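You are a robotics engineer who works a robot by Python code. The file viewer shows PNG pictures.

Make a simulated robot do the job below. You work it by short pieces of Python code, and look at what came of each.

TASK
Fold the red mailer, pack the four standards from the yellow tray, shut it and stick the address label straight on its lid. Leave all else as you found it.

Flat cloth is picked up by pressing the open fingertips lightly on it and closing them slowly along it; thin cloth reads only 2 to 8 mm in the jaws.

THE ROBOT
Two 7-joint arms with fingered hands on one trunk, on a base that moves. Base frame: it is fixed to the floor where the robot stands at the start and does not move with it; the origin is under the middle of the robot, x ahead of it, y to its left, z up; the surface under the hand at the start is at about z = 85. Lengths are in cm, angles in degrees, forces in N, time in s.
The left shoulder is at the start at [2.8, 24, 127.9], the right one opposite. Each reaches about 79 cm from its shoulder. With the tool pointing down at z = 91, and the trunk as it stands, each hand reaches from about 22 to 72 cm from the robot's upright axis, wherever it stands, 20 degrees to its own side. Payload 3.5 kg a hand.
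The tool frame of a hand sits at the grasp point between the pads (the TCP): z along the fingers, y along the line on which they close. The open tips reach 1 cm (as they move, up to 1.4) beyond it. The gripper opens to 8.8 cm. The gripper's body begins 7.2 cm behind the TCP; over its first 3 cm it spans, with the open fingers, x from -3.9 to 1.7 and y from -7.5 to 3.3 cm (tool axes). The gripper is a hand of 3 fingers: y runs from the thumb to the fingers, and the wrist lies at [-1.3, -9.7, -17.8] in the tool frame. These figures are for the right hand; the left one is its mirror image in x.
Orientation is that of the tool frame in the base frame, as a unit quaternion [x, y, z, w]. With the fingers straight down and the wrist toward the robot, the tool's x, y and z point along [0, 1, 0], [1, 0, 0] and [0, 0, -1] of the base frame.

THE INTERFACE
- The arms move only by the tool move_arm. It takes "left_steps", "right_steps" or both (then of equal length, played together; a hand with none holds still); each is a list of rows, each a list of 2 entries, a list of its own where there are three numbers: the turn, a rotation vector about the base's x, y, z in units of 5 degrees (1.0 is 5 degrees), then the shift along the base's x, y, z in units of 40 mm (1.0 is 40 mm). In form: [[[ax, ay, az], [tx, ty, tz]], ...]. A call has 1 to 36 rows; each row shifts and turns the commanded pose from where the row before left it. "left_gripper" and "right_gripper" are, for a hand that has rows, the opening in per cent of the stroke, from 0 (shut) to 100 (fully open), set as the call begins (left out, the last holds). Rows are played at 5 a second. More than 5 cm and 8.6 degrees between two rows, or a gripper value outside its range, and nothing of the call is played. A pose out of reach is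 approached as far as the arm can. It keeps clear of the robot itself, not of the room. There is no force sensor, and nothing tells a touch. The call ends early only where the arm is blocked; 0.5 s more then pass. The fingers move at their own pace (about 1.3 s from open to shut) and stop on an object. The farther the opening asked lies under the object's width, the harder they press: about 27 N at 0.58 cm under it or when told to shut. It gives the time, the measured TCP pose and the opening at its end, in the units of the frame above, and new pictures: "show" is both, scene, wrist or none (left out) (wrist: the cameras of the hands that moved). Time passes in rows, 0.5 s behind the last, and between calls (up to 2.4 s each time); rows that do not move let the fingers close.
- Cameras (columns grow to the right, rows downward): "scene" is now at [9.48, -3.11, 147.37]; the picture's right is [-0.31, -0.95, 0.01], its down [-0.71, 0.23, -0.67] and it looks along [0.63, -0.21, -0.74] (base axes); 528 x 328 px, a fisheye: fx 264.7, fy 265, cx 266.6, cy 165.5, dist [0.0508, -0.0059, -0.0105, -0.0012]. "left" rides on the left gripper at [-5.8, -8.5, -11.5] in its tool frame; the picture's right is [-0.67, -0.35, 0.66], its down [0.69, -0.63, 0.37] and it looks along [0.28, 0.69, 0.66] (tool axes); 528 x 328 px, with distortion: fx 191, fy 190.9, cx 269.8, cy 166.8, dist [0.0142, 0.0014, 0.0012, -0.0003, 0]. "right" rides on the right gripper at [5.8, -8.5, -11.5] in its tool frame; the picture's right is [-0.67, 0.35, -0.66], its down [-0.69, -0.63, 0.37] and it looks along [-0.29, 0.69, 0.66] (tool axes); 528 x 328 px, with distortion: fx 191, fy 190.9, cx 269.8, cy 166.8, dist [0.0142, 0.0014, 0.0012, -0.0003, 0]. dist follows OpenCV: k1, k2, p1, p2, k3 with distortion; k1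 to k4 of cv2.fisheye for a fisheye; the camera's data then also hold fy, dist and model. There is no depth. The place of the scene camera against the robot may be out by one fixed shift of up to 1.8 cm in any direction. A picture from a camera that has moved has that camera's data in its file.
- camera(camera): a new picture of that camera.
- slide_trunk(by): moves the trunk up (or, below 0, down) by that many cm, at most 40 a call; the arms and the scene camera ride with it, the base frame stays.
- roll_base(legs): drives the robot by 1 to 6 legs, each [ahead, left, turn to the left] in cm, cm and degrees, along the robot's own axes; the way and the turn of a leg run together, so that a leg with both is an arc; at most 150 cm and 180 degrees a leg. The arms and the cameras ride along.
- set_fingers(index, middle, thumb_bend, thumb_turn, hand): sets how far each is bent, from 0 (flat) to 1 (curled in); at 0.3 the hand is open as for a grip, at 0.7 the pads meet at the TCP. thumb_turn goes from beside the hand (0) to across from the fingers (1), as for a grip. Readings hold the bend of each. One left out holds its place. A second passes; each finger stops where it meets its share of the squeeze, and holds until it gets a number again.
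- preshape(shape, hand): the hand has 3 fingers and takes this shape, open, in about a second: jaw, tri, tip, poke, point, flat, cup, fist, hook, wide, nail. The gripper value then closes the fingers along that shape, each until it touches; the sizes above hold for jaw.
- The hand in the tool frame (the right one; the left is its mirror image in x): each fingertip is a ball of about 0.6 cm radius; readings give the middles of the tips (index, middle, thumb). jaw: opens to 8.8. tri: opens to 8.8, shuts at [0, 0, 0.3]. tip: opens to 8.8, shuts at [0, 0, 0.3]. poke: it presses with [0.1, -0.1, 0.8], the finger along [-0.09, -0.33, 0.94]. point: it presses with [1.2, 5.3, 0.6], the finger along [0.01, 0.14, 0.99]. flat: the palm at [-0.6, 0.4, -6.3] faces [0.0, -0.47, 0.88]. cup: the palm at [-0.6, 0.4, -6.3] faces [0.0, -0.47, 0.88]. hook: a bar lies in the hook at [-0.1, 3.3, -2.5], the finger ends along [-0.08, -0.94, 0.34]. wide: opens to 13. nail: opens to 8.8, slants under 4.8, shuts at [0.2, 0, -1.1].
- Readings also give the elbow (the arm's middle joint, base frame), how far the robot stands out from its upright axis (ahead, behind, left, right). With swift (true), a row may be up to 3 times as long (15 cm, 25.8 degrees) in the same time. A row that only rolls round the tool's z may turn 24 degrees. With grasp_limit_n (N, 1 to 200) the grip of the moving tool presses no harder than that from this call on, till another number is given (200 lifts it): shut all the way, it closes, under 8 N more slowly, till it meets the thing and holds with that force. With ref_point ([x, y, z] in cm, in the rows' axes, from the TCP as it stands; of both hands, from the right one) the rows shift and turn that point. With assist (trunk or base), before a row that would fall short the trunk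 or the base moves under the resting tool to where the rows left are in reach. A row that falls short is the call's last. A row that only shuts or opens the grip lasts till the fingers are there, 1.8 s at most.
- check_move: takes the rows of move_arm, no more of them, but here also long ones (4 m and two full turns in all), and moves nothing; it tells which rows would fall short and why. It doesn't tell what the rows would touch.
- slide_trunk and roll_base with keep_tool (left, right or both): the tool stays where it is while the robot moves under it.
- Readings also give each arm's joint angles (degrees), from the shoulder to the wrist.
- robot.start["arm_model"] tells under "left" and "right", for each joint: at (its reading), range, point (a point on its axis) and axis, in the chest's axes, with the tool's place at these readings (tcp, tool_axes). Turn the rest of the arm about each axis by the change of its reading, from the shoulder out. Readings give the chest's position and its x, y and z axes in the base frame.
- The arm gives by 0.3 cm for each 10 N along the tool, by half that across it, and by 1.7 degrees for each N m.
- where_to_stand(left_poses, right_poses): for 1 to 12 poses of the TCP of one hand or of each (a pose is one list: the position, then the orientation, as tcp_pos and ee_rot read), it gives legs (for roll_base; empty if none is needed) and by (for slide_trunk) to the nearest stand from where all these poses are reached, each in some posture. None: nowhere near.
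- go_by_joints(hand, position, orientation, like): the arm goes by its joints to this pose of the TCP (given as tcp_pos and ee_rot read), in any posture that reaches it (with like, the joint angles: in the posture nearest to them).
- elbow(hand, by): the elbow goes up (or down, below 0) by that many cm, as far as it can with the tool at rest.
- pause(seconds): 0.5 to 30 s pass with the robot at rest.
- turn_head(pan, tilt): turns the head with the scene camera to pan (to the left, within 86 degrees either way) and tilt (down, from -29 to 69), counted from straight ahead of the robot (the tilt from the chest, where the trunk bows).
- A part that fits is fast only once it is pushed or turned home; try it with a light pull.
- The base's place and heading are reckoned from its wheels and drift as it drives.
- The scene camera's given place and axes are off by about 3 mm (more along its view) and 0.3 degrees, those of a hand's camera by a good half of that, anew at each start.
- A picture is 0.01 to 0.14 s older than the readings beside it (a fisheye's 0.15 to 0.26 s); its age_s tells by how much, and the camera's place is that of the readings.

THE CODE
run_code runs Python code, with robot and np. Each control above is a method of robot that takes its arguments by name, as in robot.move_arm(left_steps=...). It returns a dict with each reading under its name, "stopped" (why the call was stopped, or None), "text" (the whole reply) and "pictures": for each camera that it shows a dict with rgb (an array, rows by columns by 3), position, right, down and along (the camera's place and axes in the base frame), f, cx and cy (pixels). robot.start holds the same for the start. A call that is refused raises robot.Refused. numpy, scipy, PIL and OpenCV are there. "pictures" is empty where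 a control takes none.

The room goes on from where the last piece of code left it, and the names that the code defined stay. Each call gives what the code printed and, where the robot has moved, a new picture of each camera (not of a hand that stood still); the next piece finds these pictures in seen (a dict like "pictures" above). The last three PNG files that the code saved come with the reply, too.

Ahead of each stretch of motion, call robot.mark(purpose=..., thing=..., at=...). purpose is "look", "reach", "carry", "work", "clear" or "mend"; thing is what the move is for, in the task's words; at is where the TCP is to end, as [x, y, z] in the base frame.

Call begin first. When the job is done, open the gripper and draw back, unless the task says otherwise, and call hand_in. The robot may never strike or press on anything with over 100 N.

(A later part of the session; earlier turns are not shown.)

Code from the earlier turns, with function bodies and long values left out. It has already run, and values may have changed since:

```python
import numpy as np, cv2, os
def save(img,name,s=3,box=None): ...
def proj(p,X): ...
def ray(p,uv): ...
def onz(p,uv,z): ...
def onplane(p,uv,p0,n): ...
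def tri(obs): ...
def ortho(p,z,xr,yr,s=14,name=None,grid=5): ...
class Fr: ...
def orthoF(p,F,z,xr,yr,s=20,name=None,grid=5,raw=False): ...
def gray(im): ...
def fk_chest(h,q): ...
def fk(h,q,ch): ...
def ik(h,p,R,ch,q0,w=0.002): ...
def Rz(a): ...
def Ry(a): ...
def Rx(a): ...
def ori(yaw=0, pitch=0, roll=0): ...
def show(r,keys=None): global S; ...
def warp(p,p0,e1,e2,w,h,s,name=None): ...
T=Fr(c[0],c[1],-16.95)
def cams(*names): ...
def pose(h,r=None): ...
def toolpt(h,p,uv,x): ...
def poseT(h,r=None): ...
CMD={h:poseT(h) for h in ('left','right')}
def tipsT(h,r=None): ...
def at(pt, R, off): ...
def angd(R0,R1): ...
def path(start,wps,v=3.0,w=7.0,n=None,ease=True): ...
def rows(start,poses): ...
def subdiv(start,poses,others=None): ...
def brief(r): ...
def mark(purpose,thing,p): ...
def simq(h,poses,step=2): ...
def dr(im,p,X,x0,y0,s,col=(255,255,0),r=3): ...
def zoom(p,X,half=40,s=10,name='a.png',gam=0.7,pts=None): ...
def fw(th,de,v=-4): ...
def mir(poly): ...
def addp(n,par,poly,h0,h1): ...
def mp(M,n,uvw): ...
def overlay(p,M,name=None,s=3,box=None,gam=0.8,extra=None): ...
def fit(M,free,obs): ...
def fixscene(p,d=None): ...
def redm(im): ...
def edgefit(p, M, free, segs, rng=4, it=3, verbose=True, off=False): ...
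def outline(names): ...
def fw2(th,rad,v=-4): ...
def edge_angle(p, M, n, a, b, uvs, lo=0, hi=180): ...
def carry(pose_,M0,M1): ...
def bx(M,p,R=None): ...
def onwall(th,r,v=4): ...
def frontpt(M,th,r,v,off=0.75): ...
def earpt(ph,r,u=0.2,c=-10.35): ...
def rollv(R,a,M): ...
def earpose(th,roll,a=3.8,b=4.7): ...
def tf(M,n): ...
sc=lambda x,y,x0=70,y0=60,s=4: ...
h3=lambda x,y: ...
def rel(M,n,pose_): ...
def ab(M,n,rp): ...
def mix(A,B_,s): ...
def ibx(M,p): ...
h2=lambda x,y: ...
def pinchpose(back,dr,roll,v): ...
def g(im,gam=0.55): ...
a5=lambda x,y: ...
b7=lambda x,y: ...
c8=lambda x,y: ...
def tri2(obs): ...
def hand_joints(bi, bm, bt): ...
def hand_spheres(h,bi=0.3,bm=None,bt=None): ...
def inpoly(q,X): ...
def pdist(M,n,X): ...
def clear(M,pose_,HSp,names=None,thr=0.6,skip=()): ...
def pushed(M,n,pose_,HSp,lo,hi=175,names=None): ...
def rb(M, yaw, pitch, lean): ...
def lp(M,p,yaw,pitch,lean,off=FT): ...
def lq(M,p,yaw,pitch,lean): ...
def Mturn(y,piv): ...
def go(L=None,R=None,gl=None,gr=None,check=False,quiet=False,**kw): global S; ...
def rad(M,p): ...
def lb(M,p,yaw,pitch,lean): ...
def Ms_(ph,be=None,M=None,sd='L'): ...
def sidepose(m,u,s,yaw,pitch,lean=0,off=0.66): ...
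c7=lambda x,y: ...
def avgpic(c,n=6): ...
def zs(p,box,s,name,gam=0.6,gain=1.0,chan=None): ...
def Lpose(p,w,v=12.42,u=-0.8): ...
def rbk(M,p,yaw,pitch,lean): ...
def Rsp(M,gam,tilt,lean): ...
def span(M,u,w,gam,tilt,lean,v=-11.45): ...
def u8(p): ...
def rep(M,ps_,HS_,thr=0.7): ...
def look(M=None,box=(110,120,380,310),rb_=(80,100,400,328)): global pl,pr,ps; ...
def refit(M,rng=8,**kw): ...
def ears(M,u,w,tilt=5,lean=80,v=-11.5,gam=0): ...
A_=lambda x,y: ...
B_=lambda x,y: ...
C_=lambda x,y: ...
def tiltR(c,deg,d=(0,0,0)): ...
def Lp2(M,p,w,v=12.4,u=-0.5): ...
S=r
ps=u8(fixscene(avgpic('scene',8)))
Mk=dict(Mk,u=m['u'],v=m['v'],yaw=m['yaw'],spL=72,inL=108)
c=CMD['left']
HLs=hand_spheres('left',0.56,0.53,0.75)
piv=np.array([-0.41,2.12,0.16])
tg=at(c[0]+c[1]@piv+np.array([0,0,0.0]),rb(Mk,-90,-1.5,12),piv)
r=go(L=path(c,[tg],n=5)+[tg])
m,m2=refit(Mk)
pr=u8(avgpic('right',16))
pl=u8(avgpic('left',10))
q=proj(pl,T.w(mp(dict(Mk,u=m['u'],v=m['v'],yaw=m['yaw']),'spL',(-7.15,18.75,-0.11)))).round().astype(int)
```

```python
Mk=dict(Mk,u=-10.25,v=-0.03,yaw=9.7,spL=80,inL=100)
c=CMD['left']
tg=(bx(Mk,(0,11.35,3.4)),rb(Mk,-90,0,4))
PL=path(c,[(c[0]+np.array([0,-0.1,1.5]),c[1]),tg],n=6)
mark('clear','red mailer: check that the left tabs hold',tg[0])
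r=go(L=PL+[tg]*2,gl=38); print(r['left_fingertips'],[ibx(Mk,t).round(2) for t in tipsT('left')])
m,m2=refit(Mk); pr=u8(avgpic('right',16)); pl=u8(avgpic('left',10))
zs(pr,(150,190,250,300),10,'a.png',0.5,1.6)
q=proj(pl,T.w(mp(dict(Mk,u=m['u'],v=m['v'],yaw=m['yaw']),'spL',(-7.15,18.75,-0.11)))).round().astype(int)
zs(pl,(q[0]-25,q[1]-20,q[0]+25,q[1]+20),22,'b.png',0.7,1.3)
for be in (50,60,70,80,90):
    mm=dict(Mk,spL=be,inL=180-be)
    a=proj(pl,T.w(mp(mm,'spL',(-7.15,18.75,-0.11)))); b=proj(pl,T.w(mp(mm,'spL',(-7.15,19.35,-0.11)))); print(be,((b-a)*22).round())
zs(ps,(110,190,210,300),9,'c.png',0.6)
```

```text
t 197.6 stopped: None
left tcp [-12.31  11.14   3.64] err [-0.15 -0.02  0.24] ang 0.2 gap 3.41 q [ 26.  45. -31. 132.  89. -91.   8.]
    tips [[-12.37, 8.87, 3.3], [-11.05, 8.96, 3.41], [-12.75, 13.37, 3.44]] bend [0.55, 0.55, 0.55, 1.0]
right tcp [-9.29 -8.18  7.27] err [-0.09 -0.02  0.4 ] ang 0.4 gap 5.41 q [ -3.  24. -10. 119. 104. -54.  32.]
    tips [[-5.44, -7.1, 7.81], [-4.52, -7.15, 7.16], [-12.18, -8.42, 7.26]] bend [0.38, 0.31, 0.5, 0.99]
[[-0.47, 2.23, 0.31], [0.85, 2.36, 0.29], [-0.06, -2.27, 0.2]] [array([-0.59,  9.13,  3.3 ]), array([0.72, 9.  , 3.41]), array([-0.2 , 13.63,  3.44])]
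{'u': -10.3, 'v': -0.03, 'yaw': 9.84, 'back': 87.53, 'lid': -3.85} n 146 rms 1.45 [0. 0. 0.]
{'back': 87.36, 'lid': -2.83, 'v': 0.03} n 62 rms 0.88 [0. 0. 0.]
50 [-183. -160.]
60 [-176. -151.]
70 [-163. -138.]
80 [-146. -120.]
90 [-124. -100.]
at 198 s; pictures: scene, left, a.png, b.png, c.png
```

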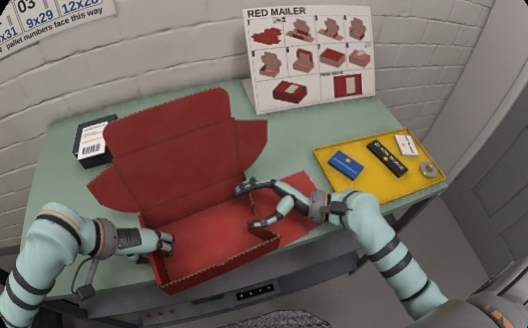

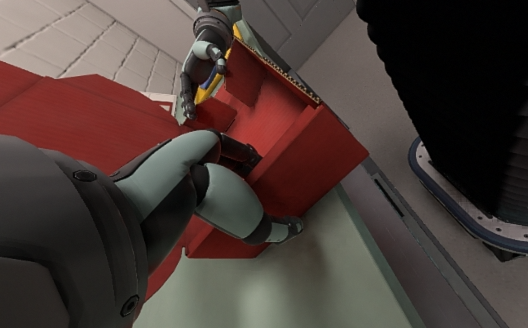

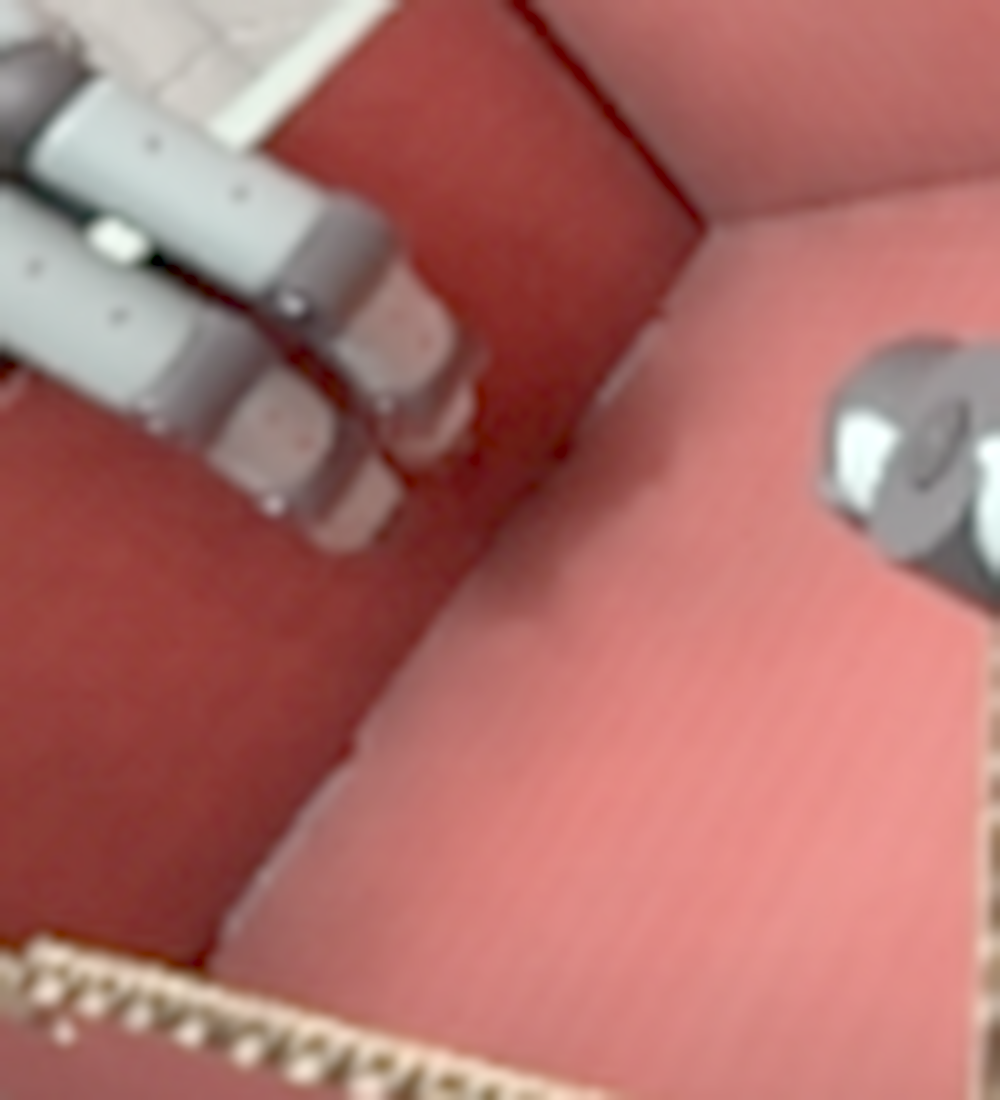

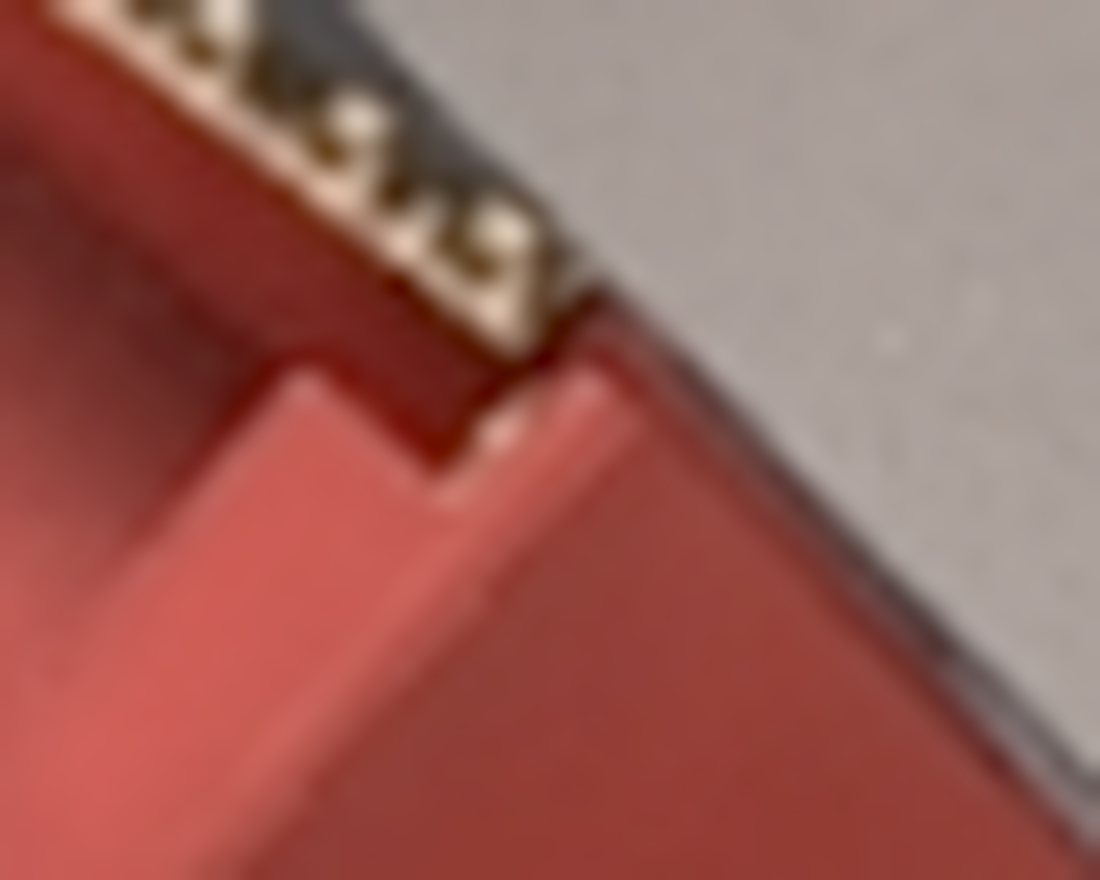

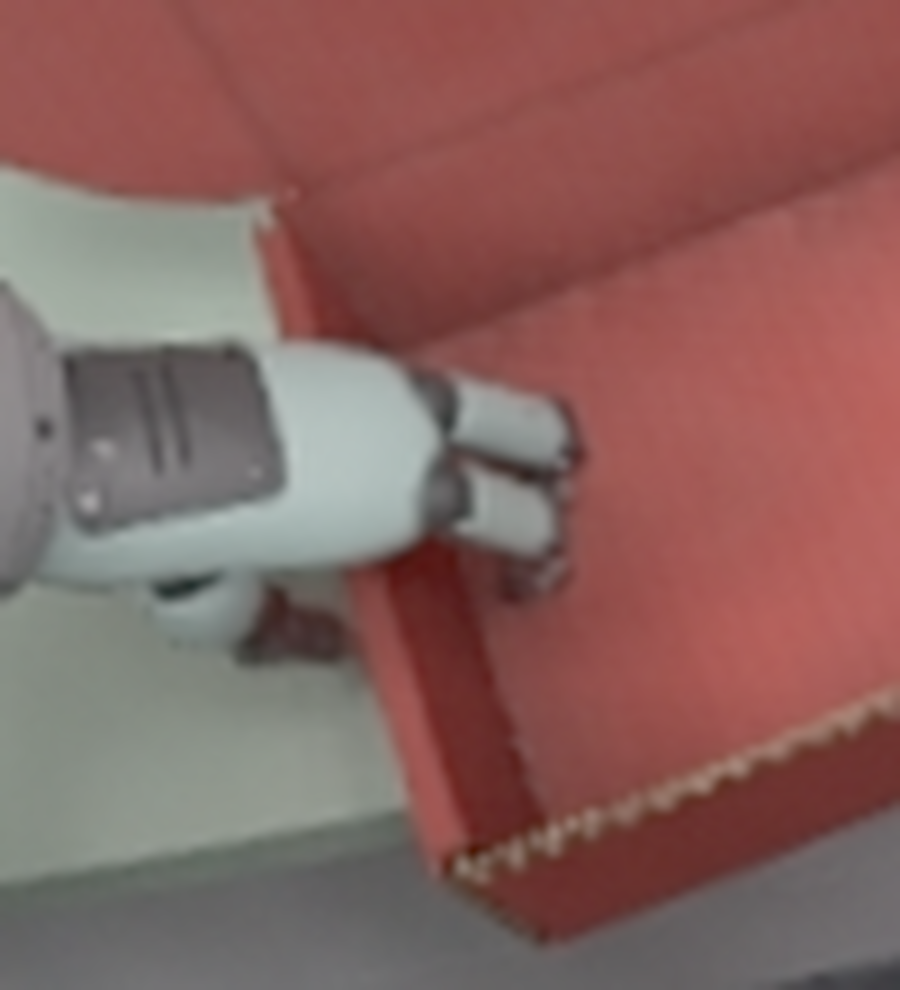

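```python
Mk=dict(Mk,u=-10.28,v=-0.02,yaw=9.8,spL=82,inL=98,back=87.5,front=87,lid=-3.5)
Mt=dict(Mk,u=-11.9,v=2.2,yaw=-1.5,efR=92,ebR=90,front=85,back=85)
def trayclear(pose_,HS_):
    N,C,r_=HS_; X=pose_[0]+C@pose_[1].T
    lo=np.array([-14.2,-62,-1]); hi=np.array([6.7,-29.0,2.4])
    d=np.linalg.norm(np.maximum(np.maximum(lo-X,X-hi),0),axis=1)-r_; i=d.argmin(); return 'tray/%s %.1f'%(N[i],d[i])
def MsR(M,ph,psi=None):
    be=float(np.clip(0.24*(ph+7)-7,0,11.5)) if psi is None else psi/2
    m=dict(M); m['sideR']=ph; m['spR']=min(be,30); m['inR']=2*be-m['spR']; return m
def sideR(m,u,s,yaw,pitch,ms,lean=0,off=0.66): return at(mp(m,'inR',(u,-19.35-s,-off)),rb(m,yaw,pitch,lean),ms)
MS1=np.array([-0.88,5.4,0.3]); MS2=np.array([-0.1,5.75,0])
K1=[(0,-5.7,2,47,55),(15,-5.6,2,47,55),(30,-5.4,2,50,55),(45,-5.2,2,56,54),(58,-4.6,2,65,52),(70,-3,2,76,50)]
K2=[(80,21,-2.2,2.5,83,49),(89,26,-1,2.4,90,48),(90,50,-.7,2.4,90,48),(90,75,-.7,2.9,90,47),(90,93,-.7,3.6,90,42),(90,108,-.7,4.4,90,35)]
HR=hand_spheres('right',0.25,0.25,0.65)
def keysR(M):
    return [(MsR(M,k[0]),sideR(MsR(M,k[0]),*k[1:],MS1)) for k in K1]+[(MsR(M,k[0],k[1]),sideR(MsR(M,k[0],k[1]),*k[2:],MS2)) for k in K2]
pre=lp(Mt,(-9,-23.2,-1.2),47,55,0,MS1)
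print(pre[0],clear(Mt,pre,HR,thr=1.2),trayclear(pre,HR))
for m_,q in keysR(Mt): print(round(m_['sideR']),q[0].round(1),(q[0]+q[1]@np.array([-1.3,-9.7,-17.8])).round(1),clear(m_,q,HR,thr=0.7),trayclear(q,HR))
c=CMD['right']
W=[(c[0]+np.array([0,-0.8,2.3]),c[1]),(np.array([-16,-17,10.0]),Rsp(Mk,0,3,55)@np.eye(3)),(pre[0]+np.array([-3,-0.5,6]),pre[1]),pre]
PR=path(c,W,v=3.5,w=7.5)
HRn=hand_spheres('right',0.38,0.31,0.5)
for i,q in enumerate(PR): print(i,q[0].round(1),(q[0]+q[1]@np.array([-1.3,-9.7,-17.8])).round(1),clear(Mk if i<8 else Mt,q,HRn,thr=1.0),trayclear(q,HRn))
simq('right',PR+path(pre,[q for _,q in keysR(Mt)],v=2,w=6),step=3)
```

```text
[-24.48 -22.52  -5.45] [] tray/middleM 10.3
0 [-21.1 -20.8  -4.7] [-34.3 -36.   -2.5] ['spR/indexD 0.63', 'inR/middleD -0.64'] tray/middleP 9.0
15 [-21.  -20.6  -2.2] [-34.2 -35.9   0.1] ['inR/middleD -0.66'] tray/middleP 9.2
30 [-20.7 -19.9   0.3] [-33.1 -35.9   2.6] ['inR/indexD -0.62'] tray/palm 9.6
45 [-20.3 -18.6   2.7] [-30.9 -35.8   5.4] ['inR/indexD -0.60'] tray/flange 9.6
58 [-19.3 -17.3   4.4] [-27.1 -35.7   7.8] ['inR/indexD -0.50'] tray/flange 7.6
70 [-17.1 -15.8   5.5] [-21.2 -35.3   9.5] ['inR/indexD -0.13'] tray/wrist 4.0
80 [-15.1 -14.5   6. ] [-16.7 -34.3  10.4] ['inR/middleD 0.02'] tray/wrist 2.4
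89 [-13.4 -12.8   6. ] [-12.6 -32.6  10.7] ['inR/middleD -0.10'] tray/wrist 2.3
90 [-13.1 -11.6   5.6] [-12.3 -31.3  10.3] ['inR/middleD -0.14'] tray/wrist 1.9
90 [-13.  -10.4   5. ] [-12.2 -30.1  10. ] ['inR/middleD -0.16'] tray/wrist 1.6
90 [-13.   -9.8   4.4] [-12.2 -28.9  11.2] ['sideR/thumbD 0.34', 'inR/middleD -0.16'] tray/wrist 2.8
90 [-13.   -9.4   3.8] [-12.2 -27.6  12.8] ['sideR/thumbD 0.14', 'inR/indexD -0.19'] tray/wrist 4.5
0 [-9.2 -8.8  9. ] [-16.1 -27.8  10.3] ['ebR/middleM 0.88'] tray/wrist 2.2
1 [-9.4 -9.8  9.4] [-16.3 -28.7  11.8] [] tray/wrist 3.6
2 [-10.5 -11.4   9.7] [-17.5 -30.1  13.5] [] tray/wrist 5.6
3 [-12.3 -13.5   9.9] [-19.4 -31.8  15.3] [] tray/flange 7.6
4 [-14.5 -15.8  10. ] [-21.8 -33.3  17.2] [] tray/flange 9.4
5 [-16.4 -17.3  10. ] [-24.  -34.   18.6] [] tray/palm 11.0
6 [-18.1 -18.4   9.8] [-26.7 -34.8  18. ] [] tray/palm 11.3
7 [-20.  -19.5   9.2] [-29.5 -35.6  17. ] [] tray/middleP 11.6
8 [-21.9 -20.5   8.3] [-32.3 -36.4  15.4] [] tray/middleM 11.4
9 [-23.7 -21.3   7.2] [-34.9 -37.   13.5] [] tray/middleD 11.4
10 [-25.1 -22.    5.9] [-37.1 -37.5  11.3] [] tray/middleD 11.5
11 [-26.3 -22.5   4.4] [-38.7 -37.9   9. ] [] tray/middleD 11.7
12 [-27.  -22.8   3. ] [-39.8 -38.2   6.7] [] tray/middleD 12.0
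13 [-27.4 -23.    1.6] [-40.5 -38.3   4.5] [] tray/middleD 12.3
14 [-27.5 -23.    0.3] [-40.6 -38.3   2.6] [] tray/middleD 12.4
15 [-26.8 -22.9  -1.5] [-40.  -38.2   0.8] [] tray/middleD 11.8
16 [-25.6 -22.7  -3.5] [-38.8 -38.   -1.2] [] tray/middleD 11.1
17 [-24.5 -22.5  -5.5] [-37.7 -37.8  -3.2] [] tray/middleM 10.3
2 [ -4.  32.  -5. 127. 100. -56.  41.] err 0.00 elbow [-44. -40.   7.] wrist [-17. -30.  14.]
5 [-18.  42.   6. 141.  97. -61.  42.] err 0.00 elbow [-50. -44.  12.] wrist [-24. -34.  19.]
8 [-37.  26.  16. 143. 111. -62.  -6.] err 0.00 elbow [-61. -36.  12.] wrist [-32. -36.  15.]
11 [-46.   8.  20. 134. 133. -77. -52.] err 0.00 elbow [-65. -27.  13.] wrist [-39. -38.   9.]
14 [-44.   1.  21. 121. 145. -92. -76.] err 0.00 elbow [-64. -23.  11.] wrist [-41. -38.   3.]
17 [-35.   0.  20. 108. 141. -93. -81.] err 0.00 elbow [-60. -24.   8.] wrist [-38. -38.  -3.]
20 [-31.  -2.  19. 110. 135. -88. -79.] err 0.00 elbow [-58. -23.   7.] wrist [-34. -36.  -3.]
23 [-33.   1.  17. 120. 133. -86. -71.] err 0.00 elbow [-59. -24.   7.] wrist [-33. -36.   2.]
26 [-24.  13.  12. 126. 131. -86. -55.] err 0.00 elbow [-55. -31.   6.] wrist [-27. -36.   8.]
29 [ -4.  25.   3. 117. 136. -92. -46.] err 0.00 elbow [-44. -37.   5.] wrist [-16. -34.  10.]
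32 [  3.  23.  -4. 113. 130. -93. -43.] err 0.00 elbow [-40. -35.   5.] wrist [-12. -30.  10.]
35 [  6.  26.  -7. 117. 119. -92. -35.] err 0.00 elbow [-39. -36.   5.] wrist [-12. -28.  13.]
at 198 s; pictures: none, as the robot has not moved
```

```python
c=CMD['right']
pre0=(pre[0]+np.array([-1.0,0,0]),pre[1])
W=[(c[0]+np.array([0,-1.0,2.2]),c[1]),(np.array([-14.5,-19,7.0]),Rsp(Mk,0,3,62)),(pre[0]+np.array([-2.0,-1.5,5.5]),pre[1]),pre0]
PR=path(c,W,v=3.5,w=7.5)
for i,q in enumerate(PR): print(i,q[0].round(1),clear(Mk if i<6 else Mt,q,HRn,thr=1.0),trayclear(q,HRn))
simq('right',PR,step=3)
l0=CMD['left']; l1=(bx(Mt,(0,11.35,3.4)),rb(Mt,-90,0,4))
PL=[l0]*6+path(l0,[l1],n=8)
r=go(L=PL,R=PR,check=True)
```

```text
0 [-9.2 -8.9  8.9] ['ebR/middleM 0.83'] tray/wrist 2.1
1 [ -9.4 -10.2   9. ] ['ebR/middleD 0.80'] tray/wrist 3.0
2 [-10.3 -12.4   8.7] [] tray/wrist 3.9
3 [-11.7 -15.3   8.1] [] tray/flange 4.9
4 [-13.5 -18.    7.4] [] tray/flange 5.6
5 [-15.1 -19.4   6.7] [] tray/palm 6.3
6 [-16.7 -20.3   6.1] [] tray/palm 6.3
7 [-18.5 -21.2   5.6] [] tray/palm 6.8
8 [-20.4 -22.    5. ] [] tray/middleP 7.3
9 [-22.2 -22.7   4.4] [] tray/middleM 7.9
10 [-23.8 -23.2   3.7] [] tray/middleM 8.7
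11 [-25.  -23.6   3. ] [] tray/middleD 9.5
12 [-25.8 -23.9   2.1] [] tray/middleD 10.2
13 [-26.3 -24.    1.2] [] tray/middleD 10.7
14 [-26.5 -24.    0.2] [] tray/middleD 11.0
15 [-26.3 -23.8  -1.1] [] tray/middleD 11.0
16 [-26.  -23.2  -3.3] [] tray/middleD 11.0
17 [-25.5 -22.5  -5.5] [] tray/middleM 11.1
2 [ -5.  32.  -4. 123. 106. -57.  36.] err 0.00 elbow [-44. -39.   7.] wrist [-17. -31.  12.]
5 [-18.  37.   7. 129. 111. -62.  25.] err 0.00 elbow [-51. -42.  10.] wrist [-23. -37.  13.]
8 [-33.  23.  16. 132. 119. -68. -12.] err 0.00 elbow [-59. -35.  10.] wrist [-30. -39.  11.]
11 [-41.   8.  22. 128. 134. -81. -48.] err 0.00 elbow [-63. -27.  11.] wrist [-37. -39.   7.]
14 [-41.   1.  24. 120. 144. -93. -71.] err 0.00 elbow [-63. -24.  10.] wrist [-40. -39.   3.]
17 [-36.  -2.  22. 108. 142. -96. -79.] err 0.00 elbow [-60. -22.   8.] wrist [-39. -38.  -3.]
left 18 rows; max step 0.4 cm 1.8 deg
right 18 rows; max step 3.3 cm 8.5 deg
every row is in reach
left fingertips at the last pose, as now bent (base frame): [[44.7, -17.8, 88.3], [45.9, -18.3, 88.4], [46.5, -13.7, 88.4]]
right fingertips at the last pose, as now bent (base frame): [[24.0, -44.6, 82.8], [24.7, -45.1, 83.5], [20.6, -46.9, 77.3]]
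at 198 s; pictures: scene
```

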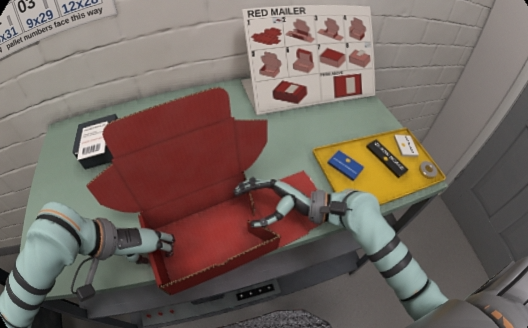

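```python
mark('reach','red mailer: turn it square, right hand to the right side panel',pre0[0])
r=go(L=PL,R=PR,gl=0,grasp_limit_n=200); print(r['left_fingertips'])
look()
m=edgefit(ps,dict(Mt,lid=-5),['u','v','yaw','back','lid'],outline(['tuck','flL','flR','inR','sideR']),rng=10,it=6)
overlay(ps,m,'a.png',4,(80,80,380,310))
overlay(pl,m,'b.png',3,(100,0,420,300))
overlay(pr,m,'c.png',2.5)
```

```text
t 201.7 stopped: None
left tcp [-11.67  13.35   3.6 ] err [-0.07 -0.19  0.2 ] ang 0.4 gap 0.12 q [ 27.  48. -28. 127. 102. -92.  -8.]
    tips [[-12.26, 12.82, 3.32], [-10.66, 12.77, 3.36], [-11.73, 14.26, 3.41]] bend [0.7, 0.7, 0.67, 1.0]
right tcp [-25.41 -22.67  -5.12] err [ 0.07 -0.14  0.33] ang 0.4 gap 5.48 q [-39.   8.  14. 109. 146. -84. -89.]
    tips [[-23.9, -20.5, -2.06], [-22.89, -20.91, -1.31], [-26.39, -23.81, -7.63]] bend [0.38, 0.32, 0.5, 1.0]
[[-0.59, 0.55, 0.24], [1.01, 0.56, 0.3], [-0.1, -0.9, 0.19]]
{'u': -11.05, 'v': 2.4, 'yaw': 3.58, 'back': 85.51, 'lid': -2.96} n 160 rms 0.58 [0. 0. 0.]
at 202 s; pictures: scene, right, left, a.png, b.png, c.png
```

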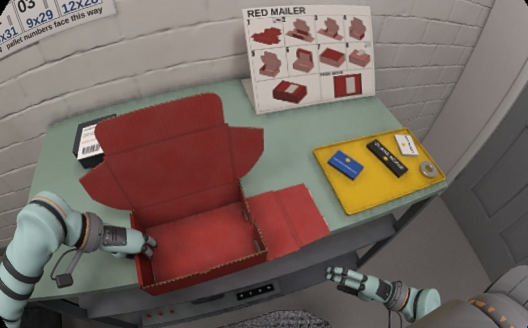

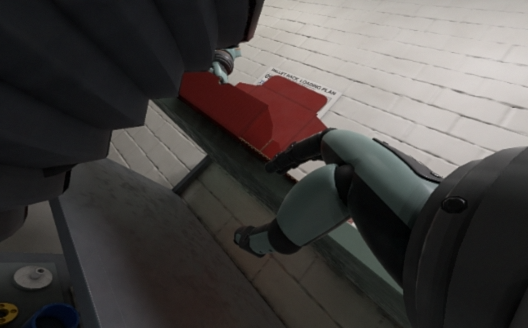

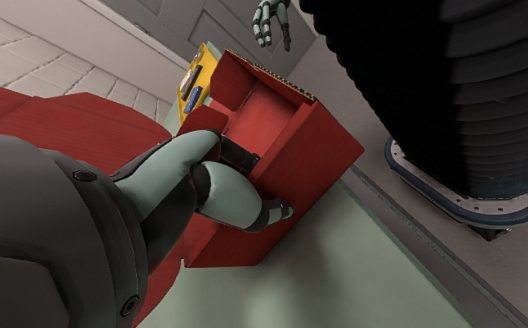

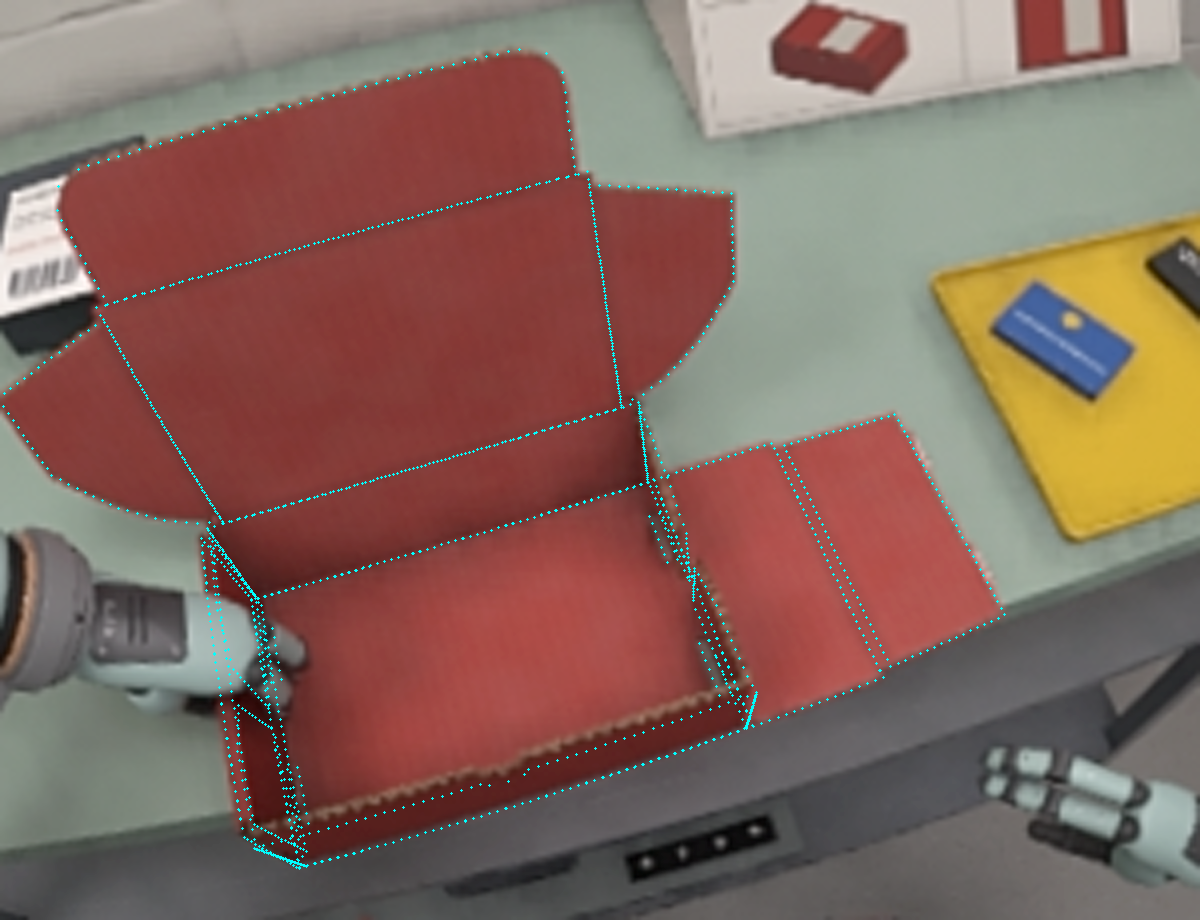

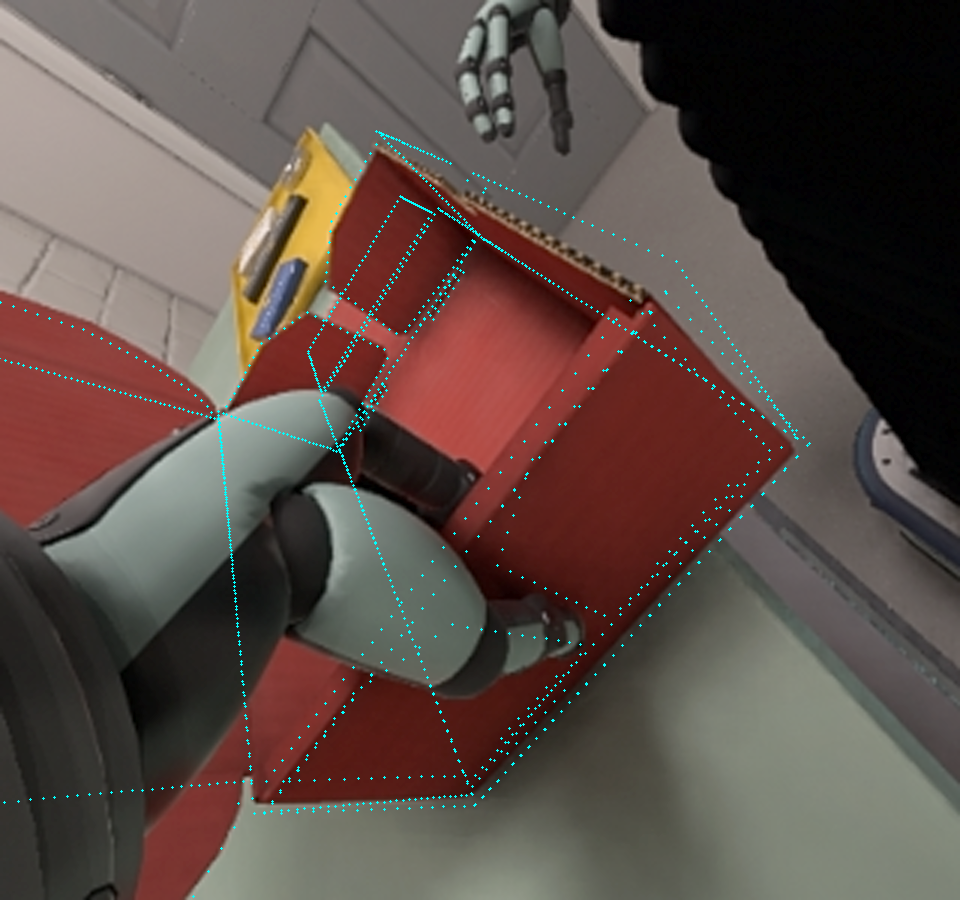

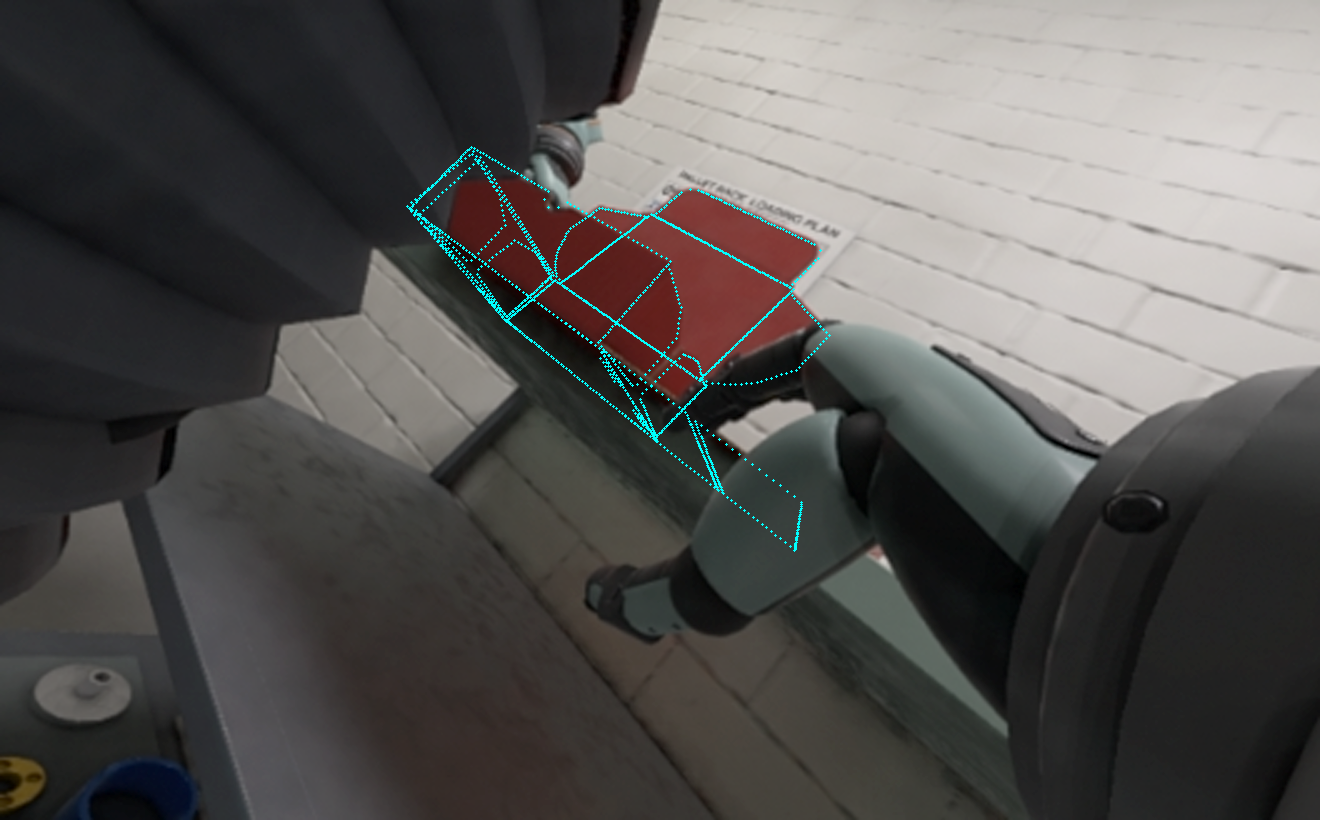

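```python
Mk=dict(m,front=88)
l0=CMD['left']; l1=(l0[0]+np.array([-0.4,0,0]),Rz(-6)@l0[1])
mark('work','red mailer: turn it so the right panel overhangs',l1[0])
r=go(L=path(l0,[l1],n=5)); print(r['left_fingertips'])
look()
m=edgefit(ps,dict(Mk,yaw=-1.5,u=-12.3),['u','v','yaw','back','lid'],outline(['tuck','flL','flR','inR','sideR']),rng=10,it=6)
print('overhang',-15.7-mp(m,'inR',(-7.05,-21.5))[0])
overlay(ps,m,'a.png',4,(80,80,380,310))
```

```text
t 203.6 stopped: None
left tcp [-12.06  13.39   3.54] err [-0.05 -0.15  0.14] ang 0.3 gap 0.11 q [ 28.  48. -29. 126. 106. -94. -13.]
    tips [[-12.59, 12.69, 3.18], [-11.09, 12.83, 3.3], [-12.03, 14.3, 3.35]] bend [0.7, 0.7, 0.67, 1.0]
right tcp [-25.44 -22.62  -5.15] err [ 0.04 -0.1   0.3 ] ang 0.1 gap 5.48 q [-39.   8.  14. 110. 145. -84. -88.]
    tips [[-23.93, -20.45, -2.1], [-22.92, -20.86, -1.35], [-26.43, -23.77, -7.65]] bend [0.38, 0.32, 0.5, 1.0]
[[-0.46, 0.76, 0.33], [1.01, 0.43, 0.31], [-0.1, -0.9, 0.19]]
{'u': -11.99, 'v': 2.41, 'yaw': 0.69, 'back': 85.62, 'lid': -3.12} n 160 rms 0.60 [0. 0. 0.]
overhang 3.0785751225031674
at 204 s; pictures: scene, left, a.png
```

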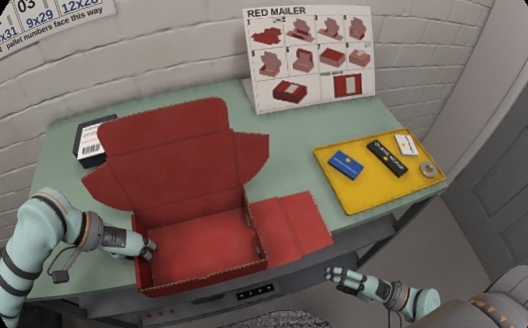

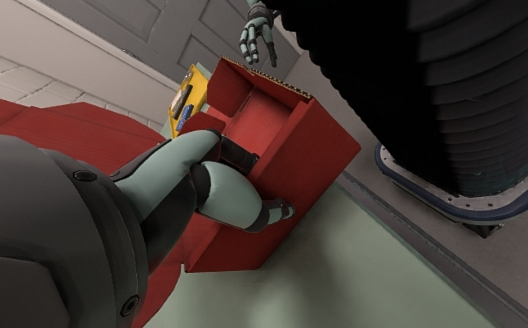

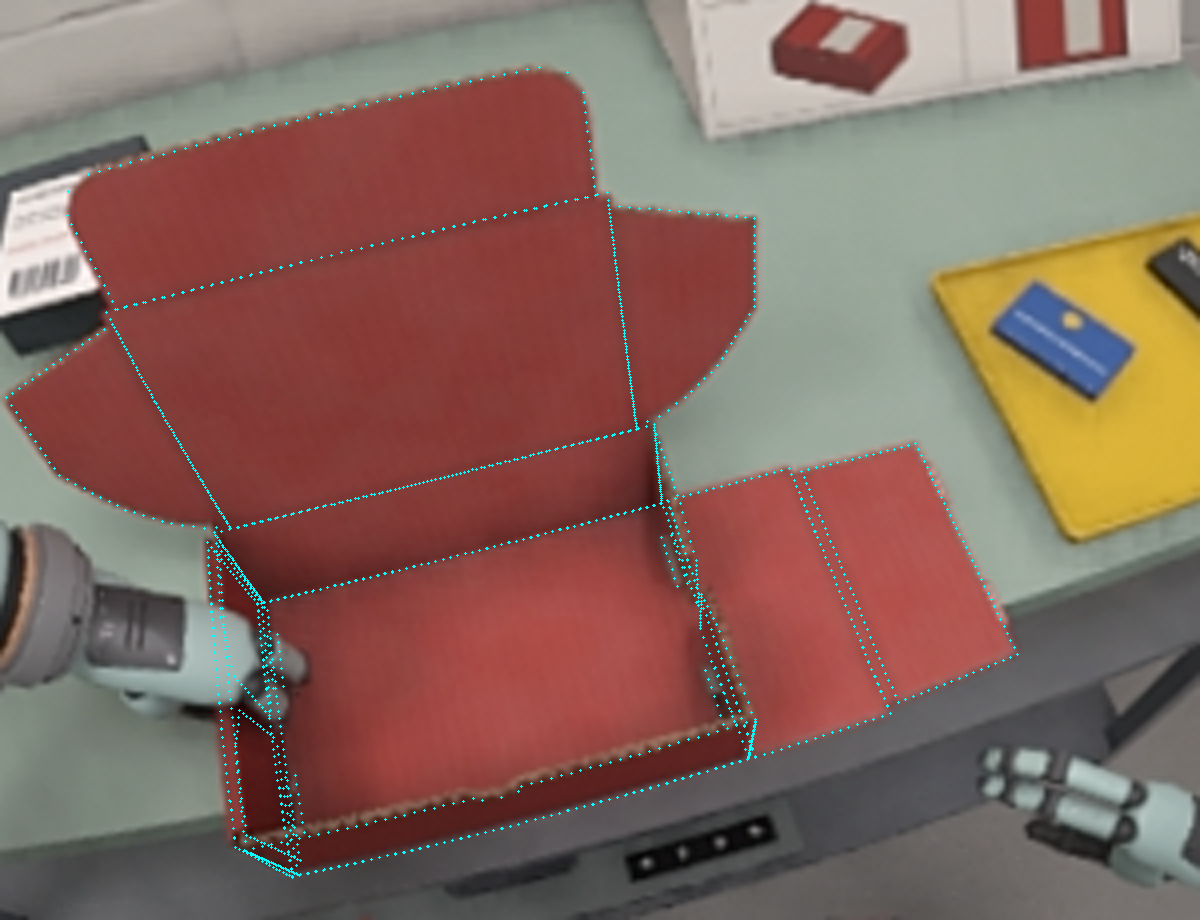

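```python
Mk=dict(m); Mt=dict(Mk)
KR=keysR(Mt)
under0=lp(Mt,(-7.6,-22.4,-2.0),47,55,0,MS1); under=lp(Mt,(-5.8,-21.4,-1.9),47,55,0,MS1)
PRa=path(CMD['right'],[under0,under],n=9)
PRb=path(under,[q for _,q in KR[:6]],v=1.6,w=5)
for q in PRa[-4:]+PRb[:3]: print(q[0].round(1),clear(Mt,q,HR,thr=1.0))
l0=CMD['left']; l1=(bx(Mt,(0.3,11.1,2.0)),rb(Mt,-90,0,4)); l2=(bx(Mt,(0.4,11.1,0.45)),rb(Mt,-90,0,4))
PL=[l0]*2+path(l0,[l1],n=4)+path(l1,[l2],n=3)
print(clear(Mt,(l2[0]+np.array([0,0,.68]),l2[1]),hand_spheres('left',0.3),thr=1.0))
mark('work','red mailer: fold the right side panel up',PRb[-1][0])
r=robot.set_fingers(index=0.25,middle=0.25,thumb_bend=0.65,hand='right'); S=r; print(r['right_fingertips'])
r=go(L=PL+[l2],R=PRa+[under],gl=100); print(r['right_fingertips'])
ok=r['stopped'] is None and 0.4<poseT('left')[0][2]-CMD['left'][0][2]<1.1 and abs(r['right_fingertips'][1][1]-5.6)<0.6
if ok:
    r=go(R=PRb); print(r['right_fingertips'])
look()
m=edgefit(ps,dict(Mk),['u','v','yaw','back','lid'],outline(['tuck','flL','flR'])+[('base',(-7.5,-11),(-7.5,11))],rng=6,it=5)
overlay(ps,MsR(m,70),'a.png',4,(80,80,380,310))
overlay(pl,MsR(m,70),'b.png',3,(100,0,420,300))
overlay(pr,MsR(m,70),'c.png',2.5)
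```

```text
[-21.8 -21.8  -6.2] ['inR/middleM 0.69']
[-21.2 -21.5  -6.2] ['inR/middleM 0.30']
[-20.8 -21.2  -6.2] ['inR/middleM -0.01']
[-20.4 -20.9  -6.2] ['inR/middleM -0.28']
[-20.4 -20.9  -5.3] ['spR/indexD 0.85', 'inR/middleM -0.69']
[-20.3 -20.9  -4.3] ['spR/indexD 0.58', 'inR/indexD -0.59']
[-20.3 -20.8  -3.1] ['inR/indexD 0.62']
['base/middleD 0.03', 'sideL/palm 0.75', 'spL/palm 0.35', 'inL/palm 0.35', 'table/middleD 0.31']
[[0.49, 5.57, 0.04], [-0.95, 5.64, 0.26], [-0.01, -1.17, 0.28]]
t 207.7 stopped: None
left tcp [-11.9   13.36   1.05] err [-0.18 -0.16  0.6 ] ang 0.9 gap 8.75 q [ 22.  46. -28. 126.  97. -89. -12.]
    tips [[-12.32, 8.31, 0.93], [-11.04, 8.45, 0.95], [-11.97, 18.36, 0.84]] bend [0.3, 0.31, 0.3, 0.97]
right tcp [-20.45 -21.01  -5.94] err [-0.02 -0.08  0.21] ang 0.4 gap 5.25 q [-31.  12.   8. 106. 141. -76. -89.]
    tips [[-18.65, -18.3, -1.4], [-17.43, -19.05, -1.39], [-20.74, -21.34, -7.06]] bend [0.25, 0.25, 0.66, 1.0]
[[0.49, 5.57, 0.04], [-0.92, 5.72, 0.24], [-0.01, -1.17, 0.28]]
t 211.4 stopped: None
left tcp [-11.67  13.21   1.13] err [ 0.06 -0.31  0.68] ang 0.9 gap 8.81 q [ 22.  46. -29. 126.  96. -89. -11.]
    tips [[-12.07, 8.16, 1.01], [-10.63, 8.23, 0.91], [-11.75, 18.21, 0.92]] bend [0.3, 0.3, 0.3, 0.97]
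right tcp [-16.48 -15.8    5.81] err [ 0.04 -0.05  0.29] ang 0.2 gap 5.67 q [-13.  36.  -1. 122. 138. -73. -59.]
    tips [[-16.16, -12.1, 10.44], [-14.75, -12.3, 10.05], [-16.6, -16.32, 4.73]] bend [0.21, 0.25, 0.66, 1.0]
[[0.55, 5.9, -0.15], [-0.87, 5.69, 0.2], [-0.01, -1.17, 0.28]]
{'u': -11.41, 'v': 2.2, 'yaw': 3.52, 'back': 86.55, 'lid': -4.24} n 130 rms 0.52 [0. 0. 0.]
at 211 s; pictures: scene, right, left, a.png, b.png, c.png
```

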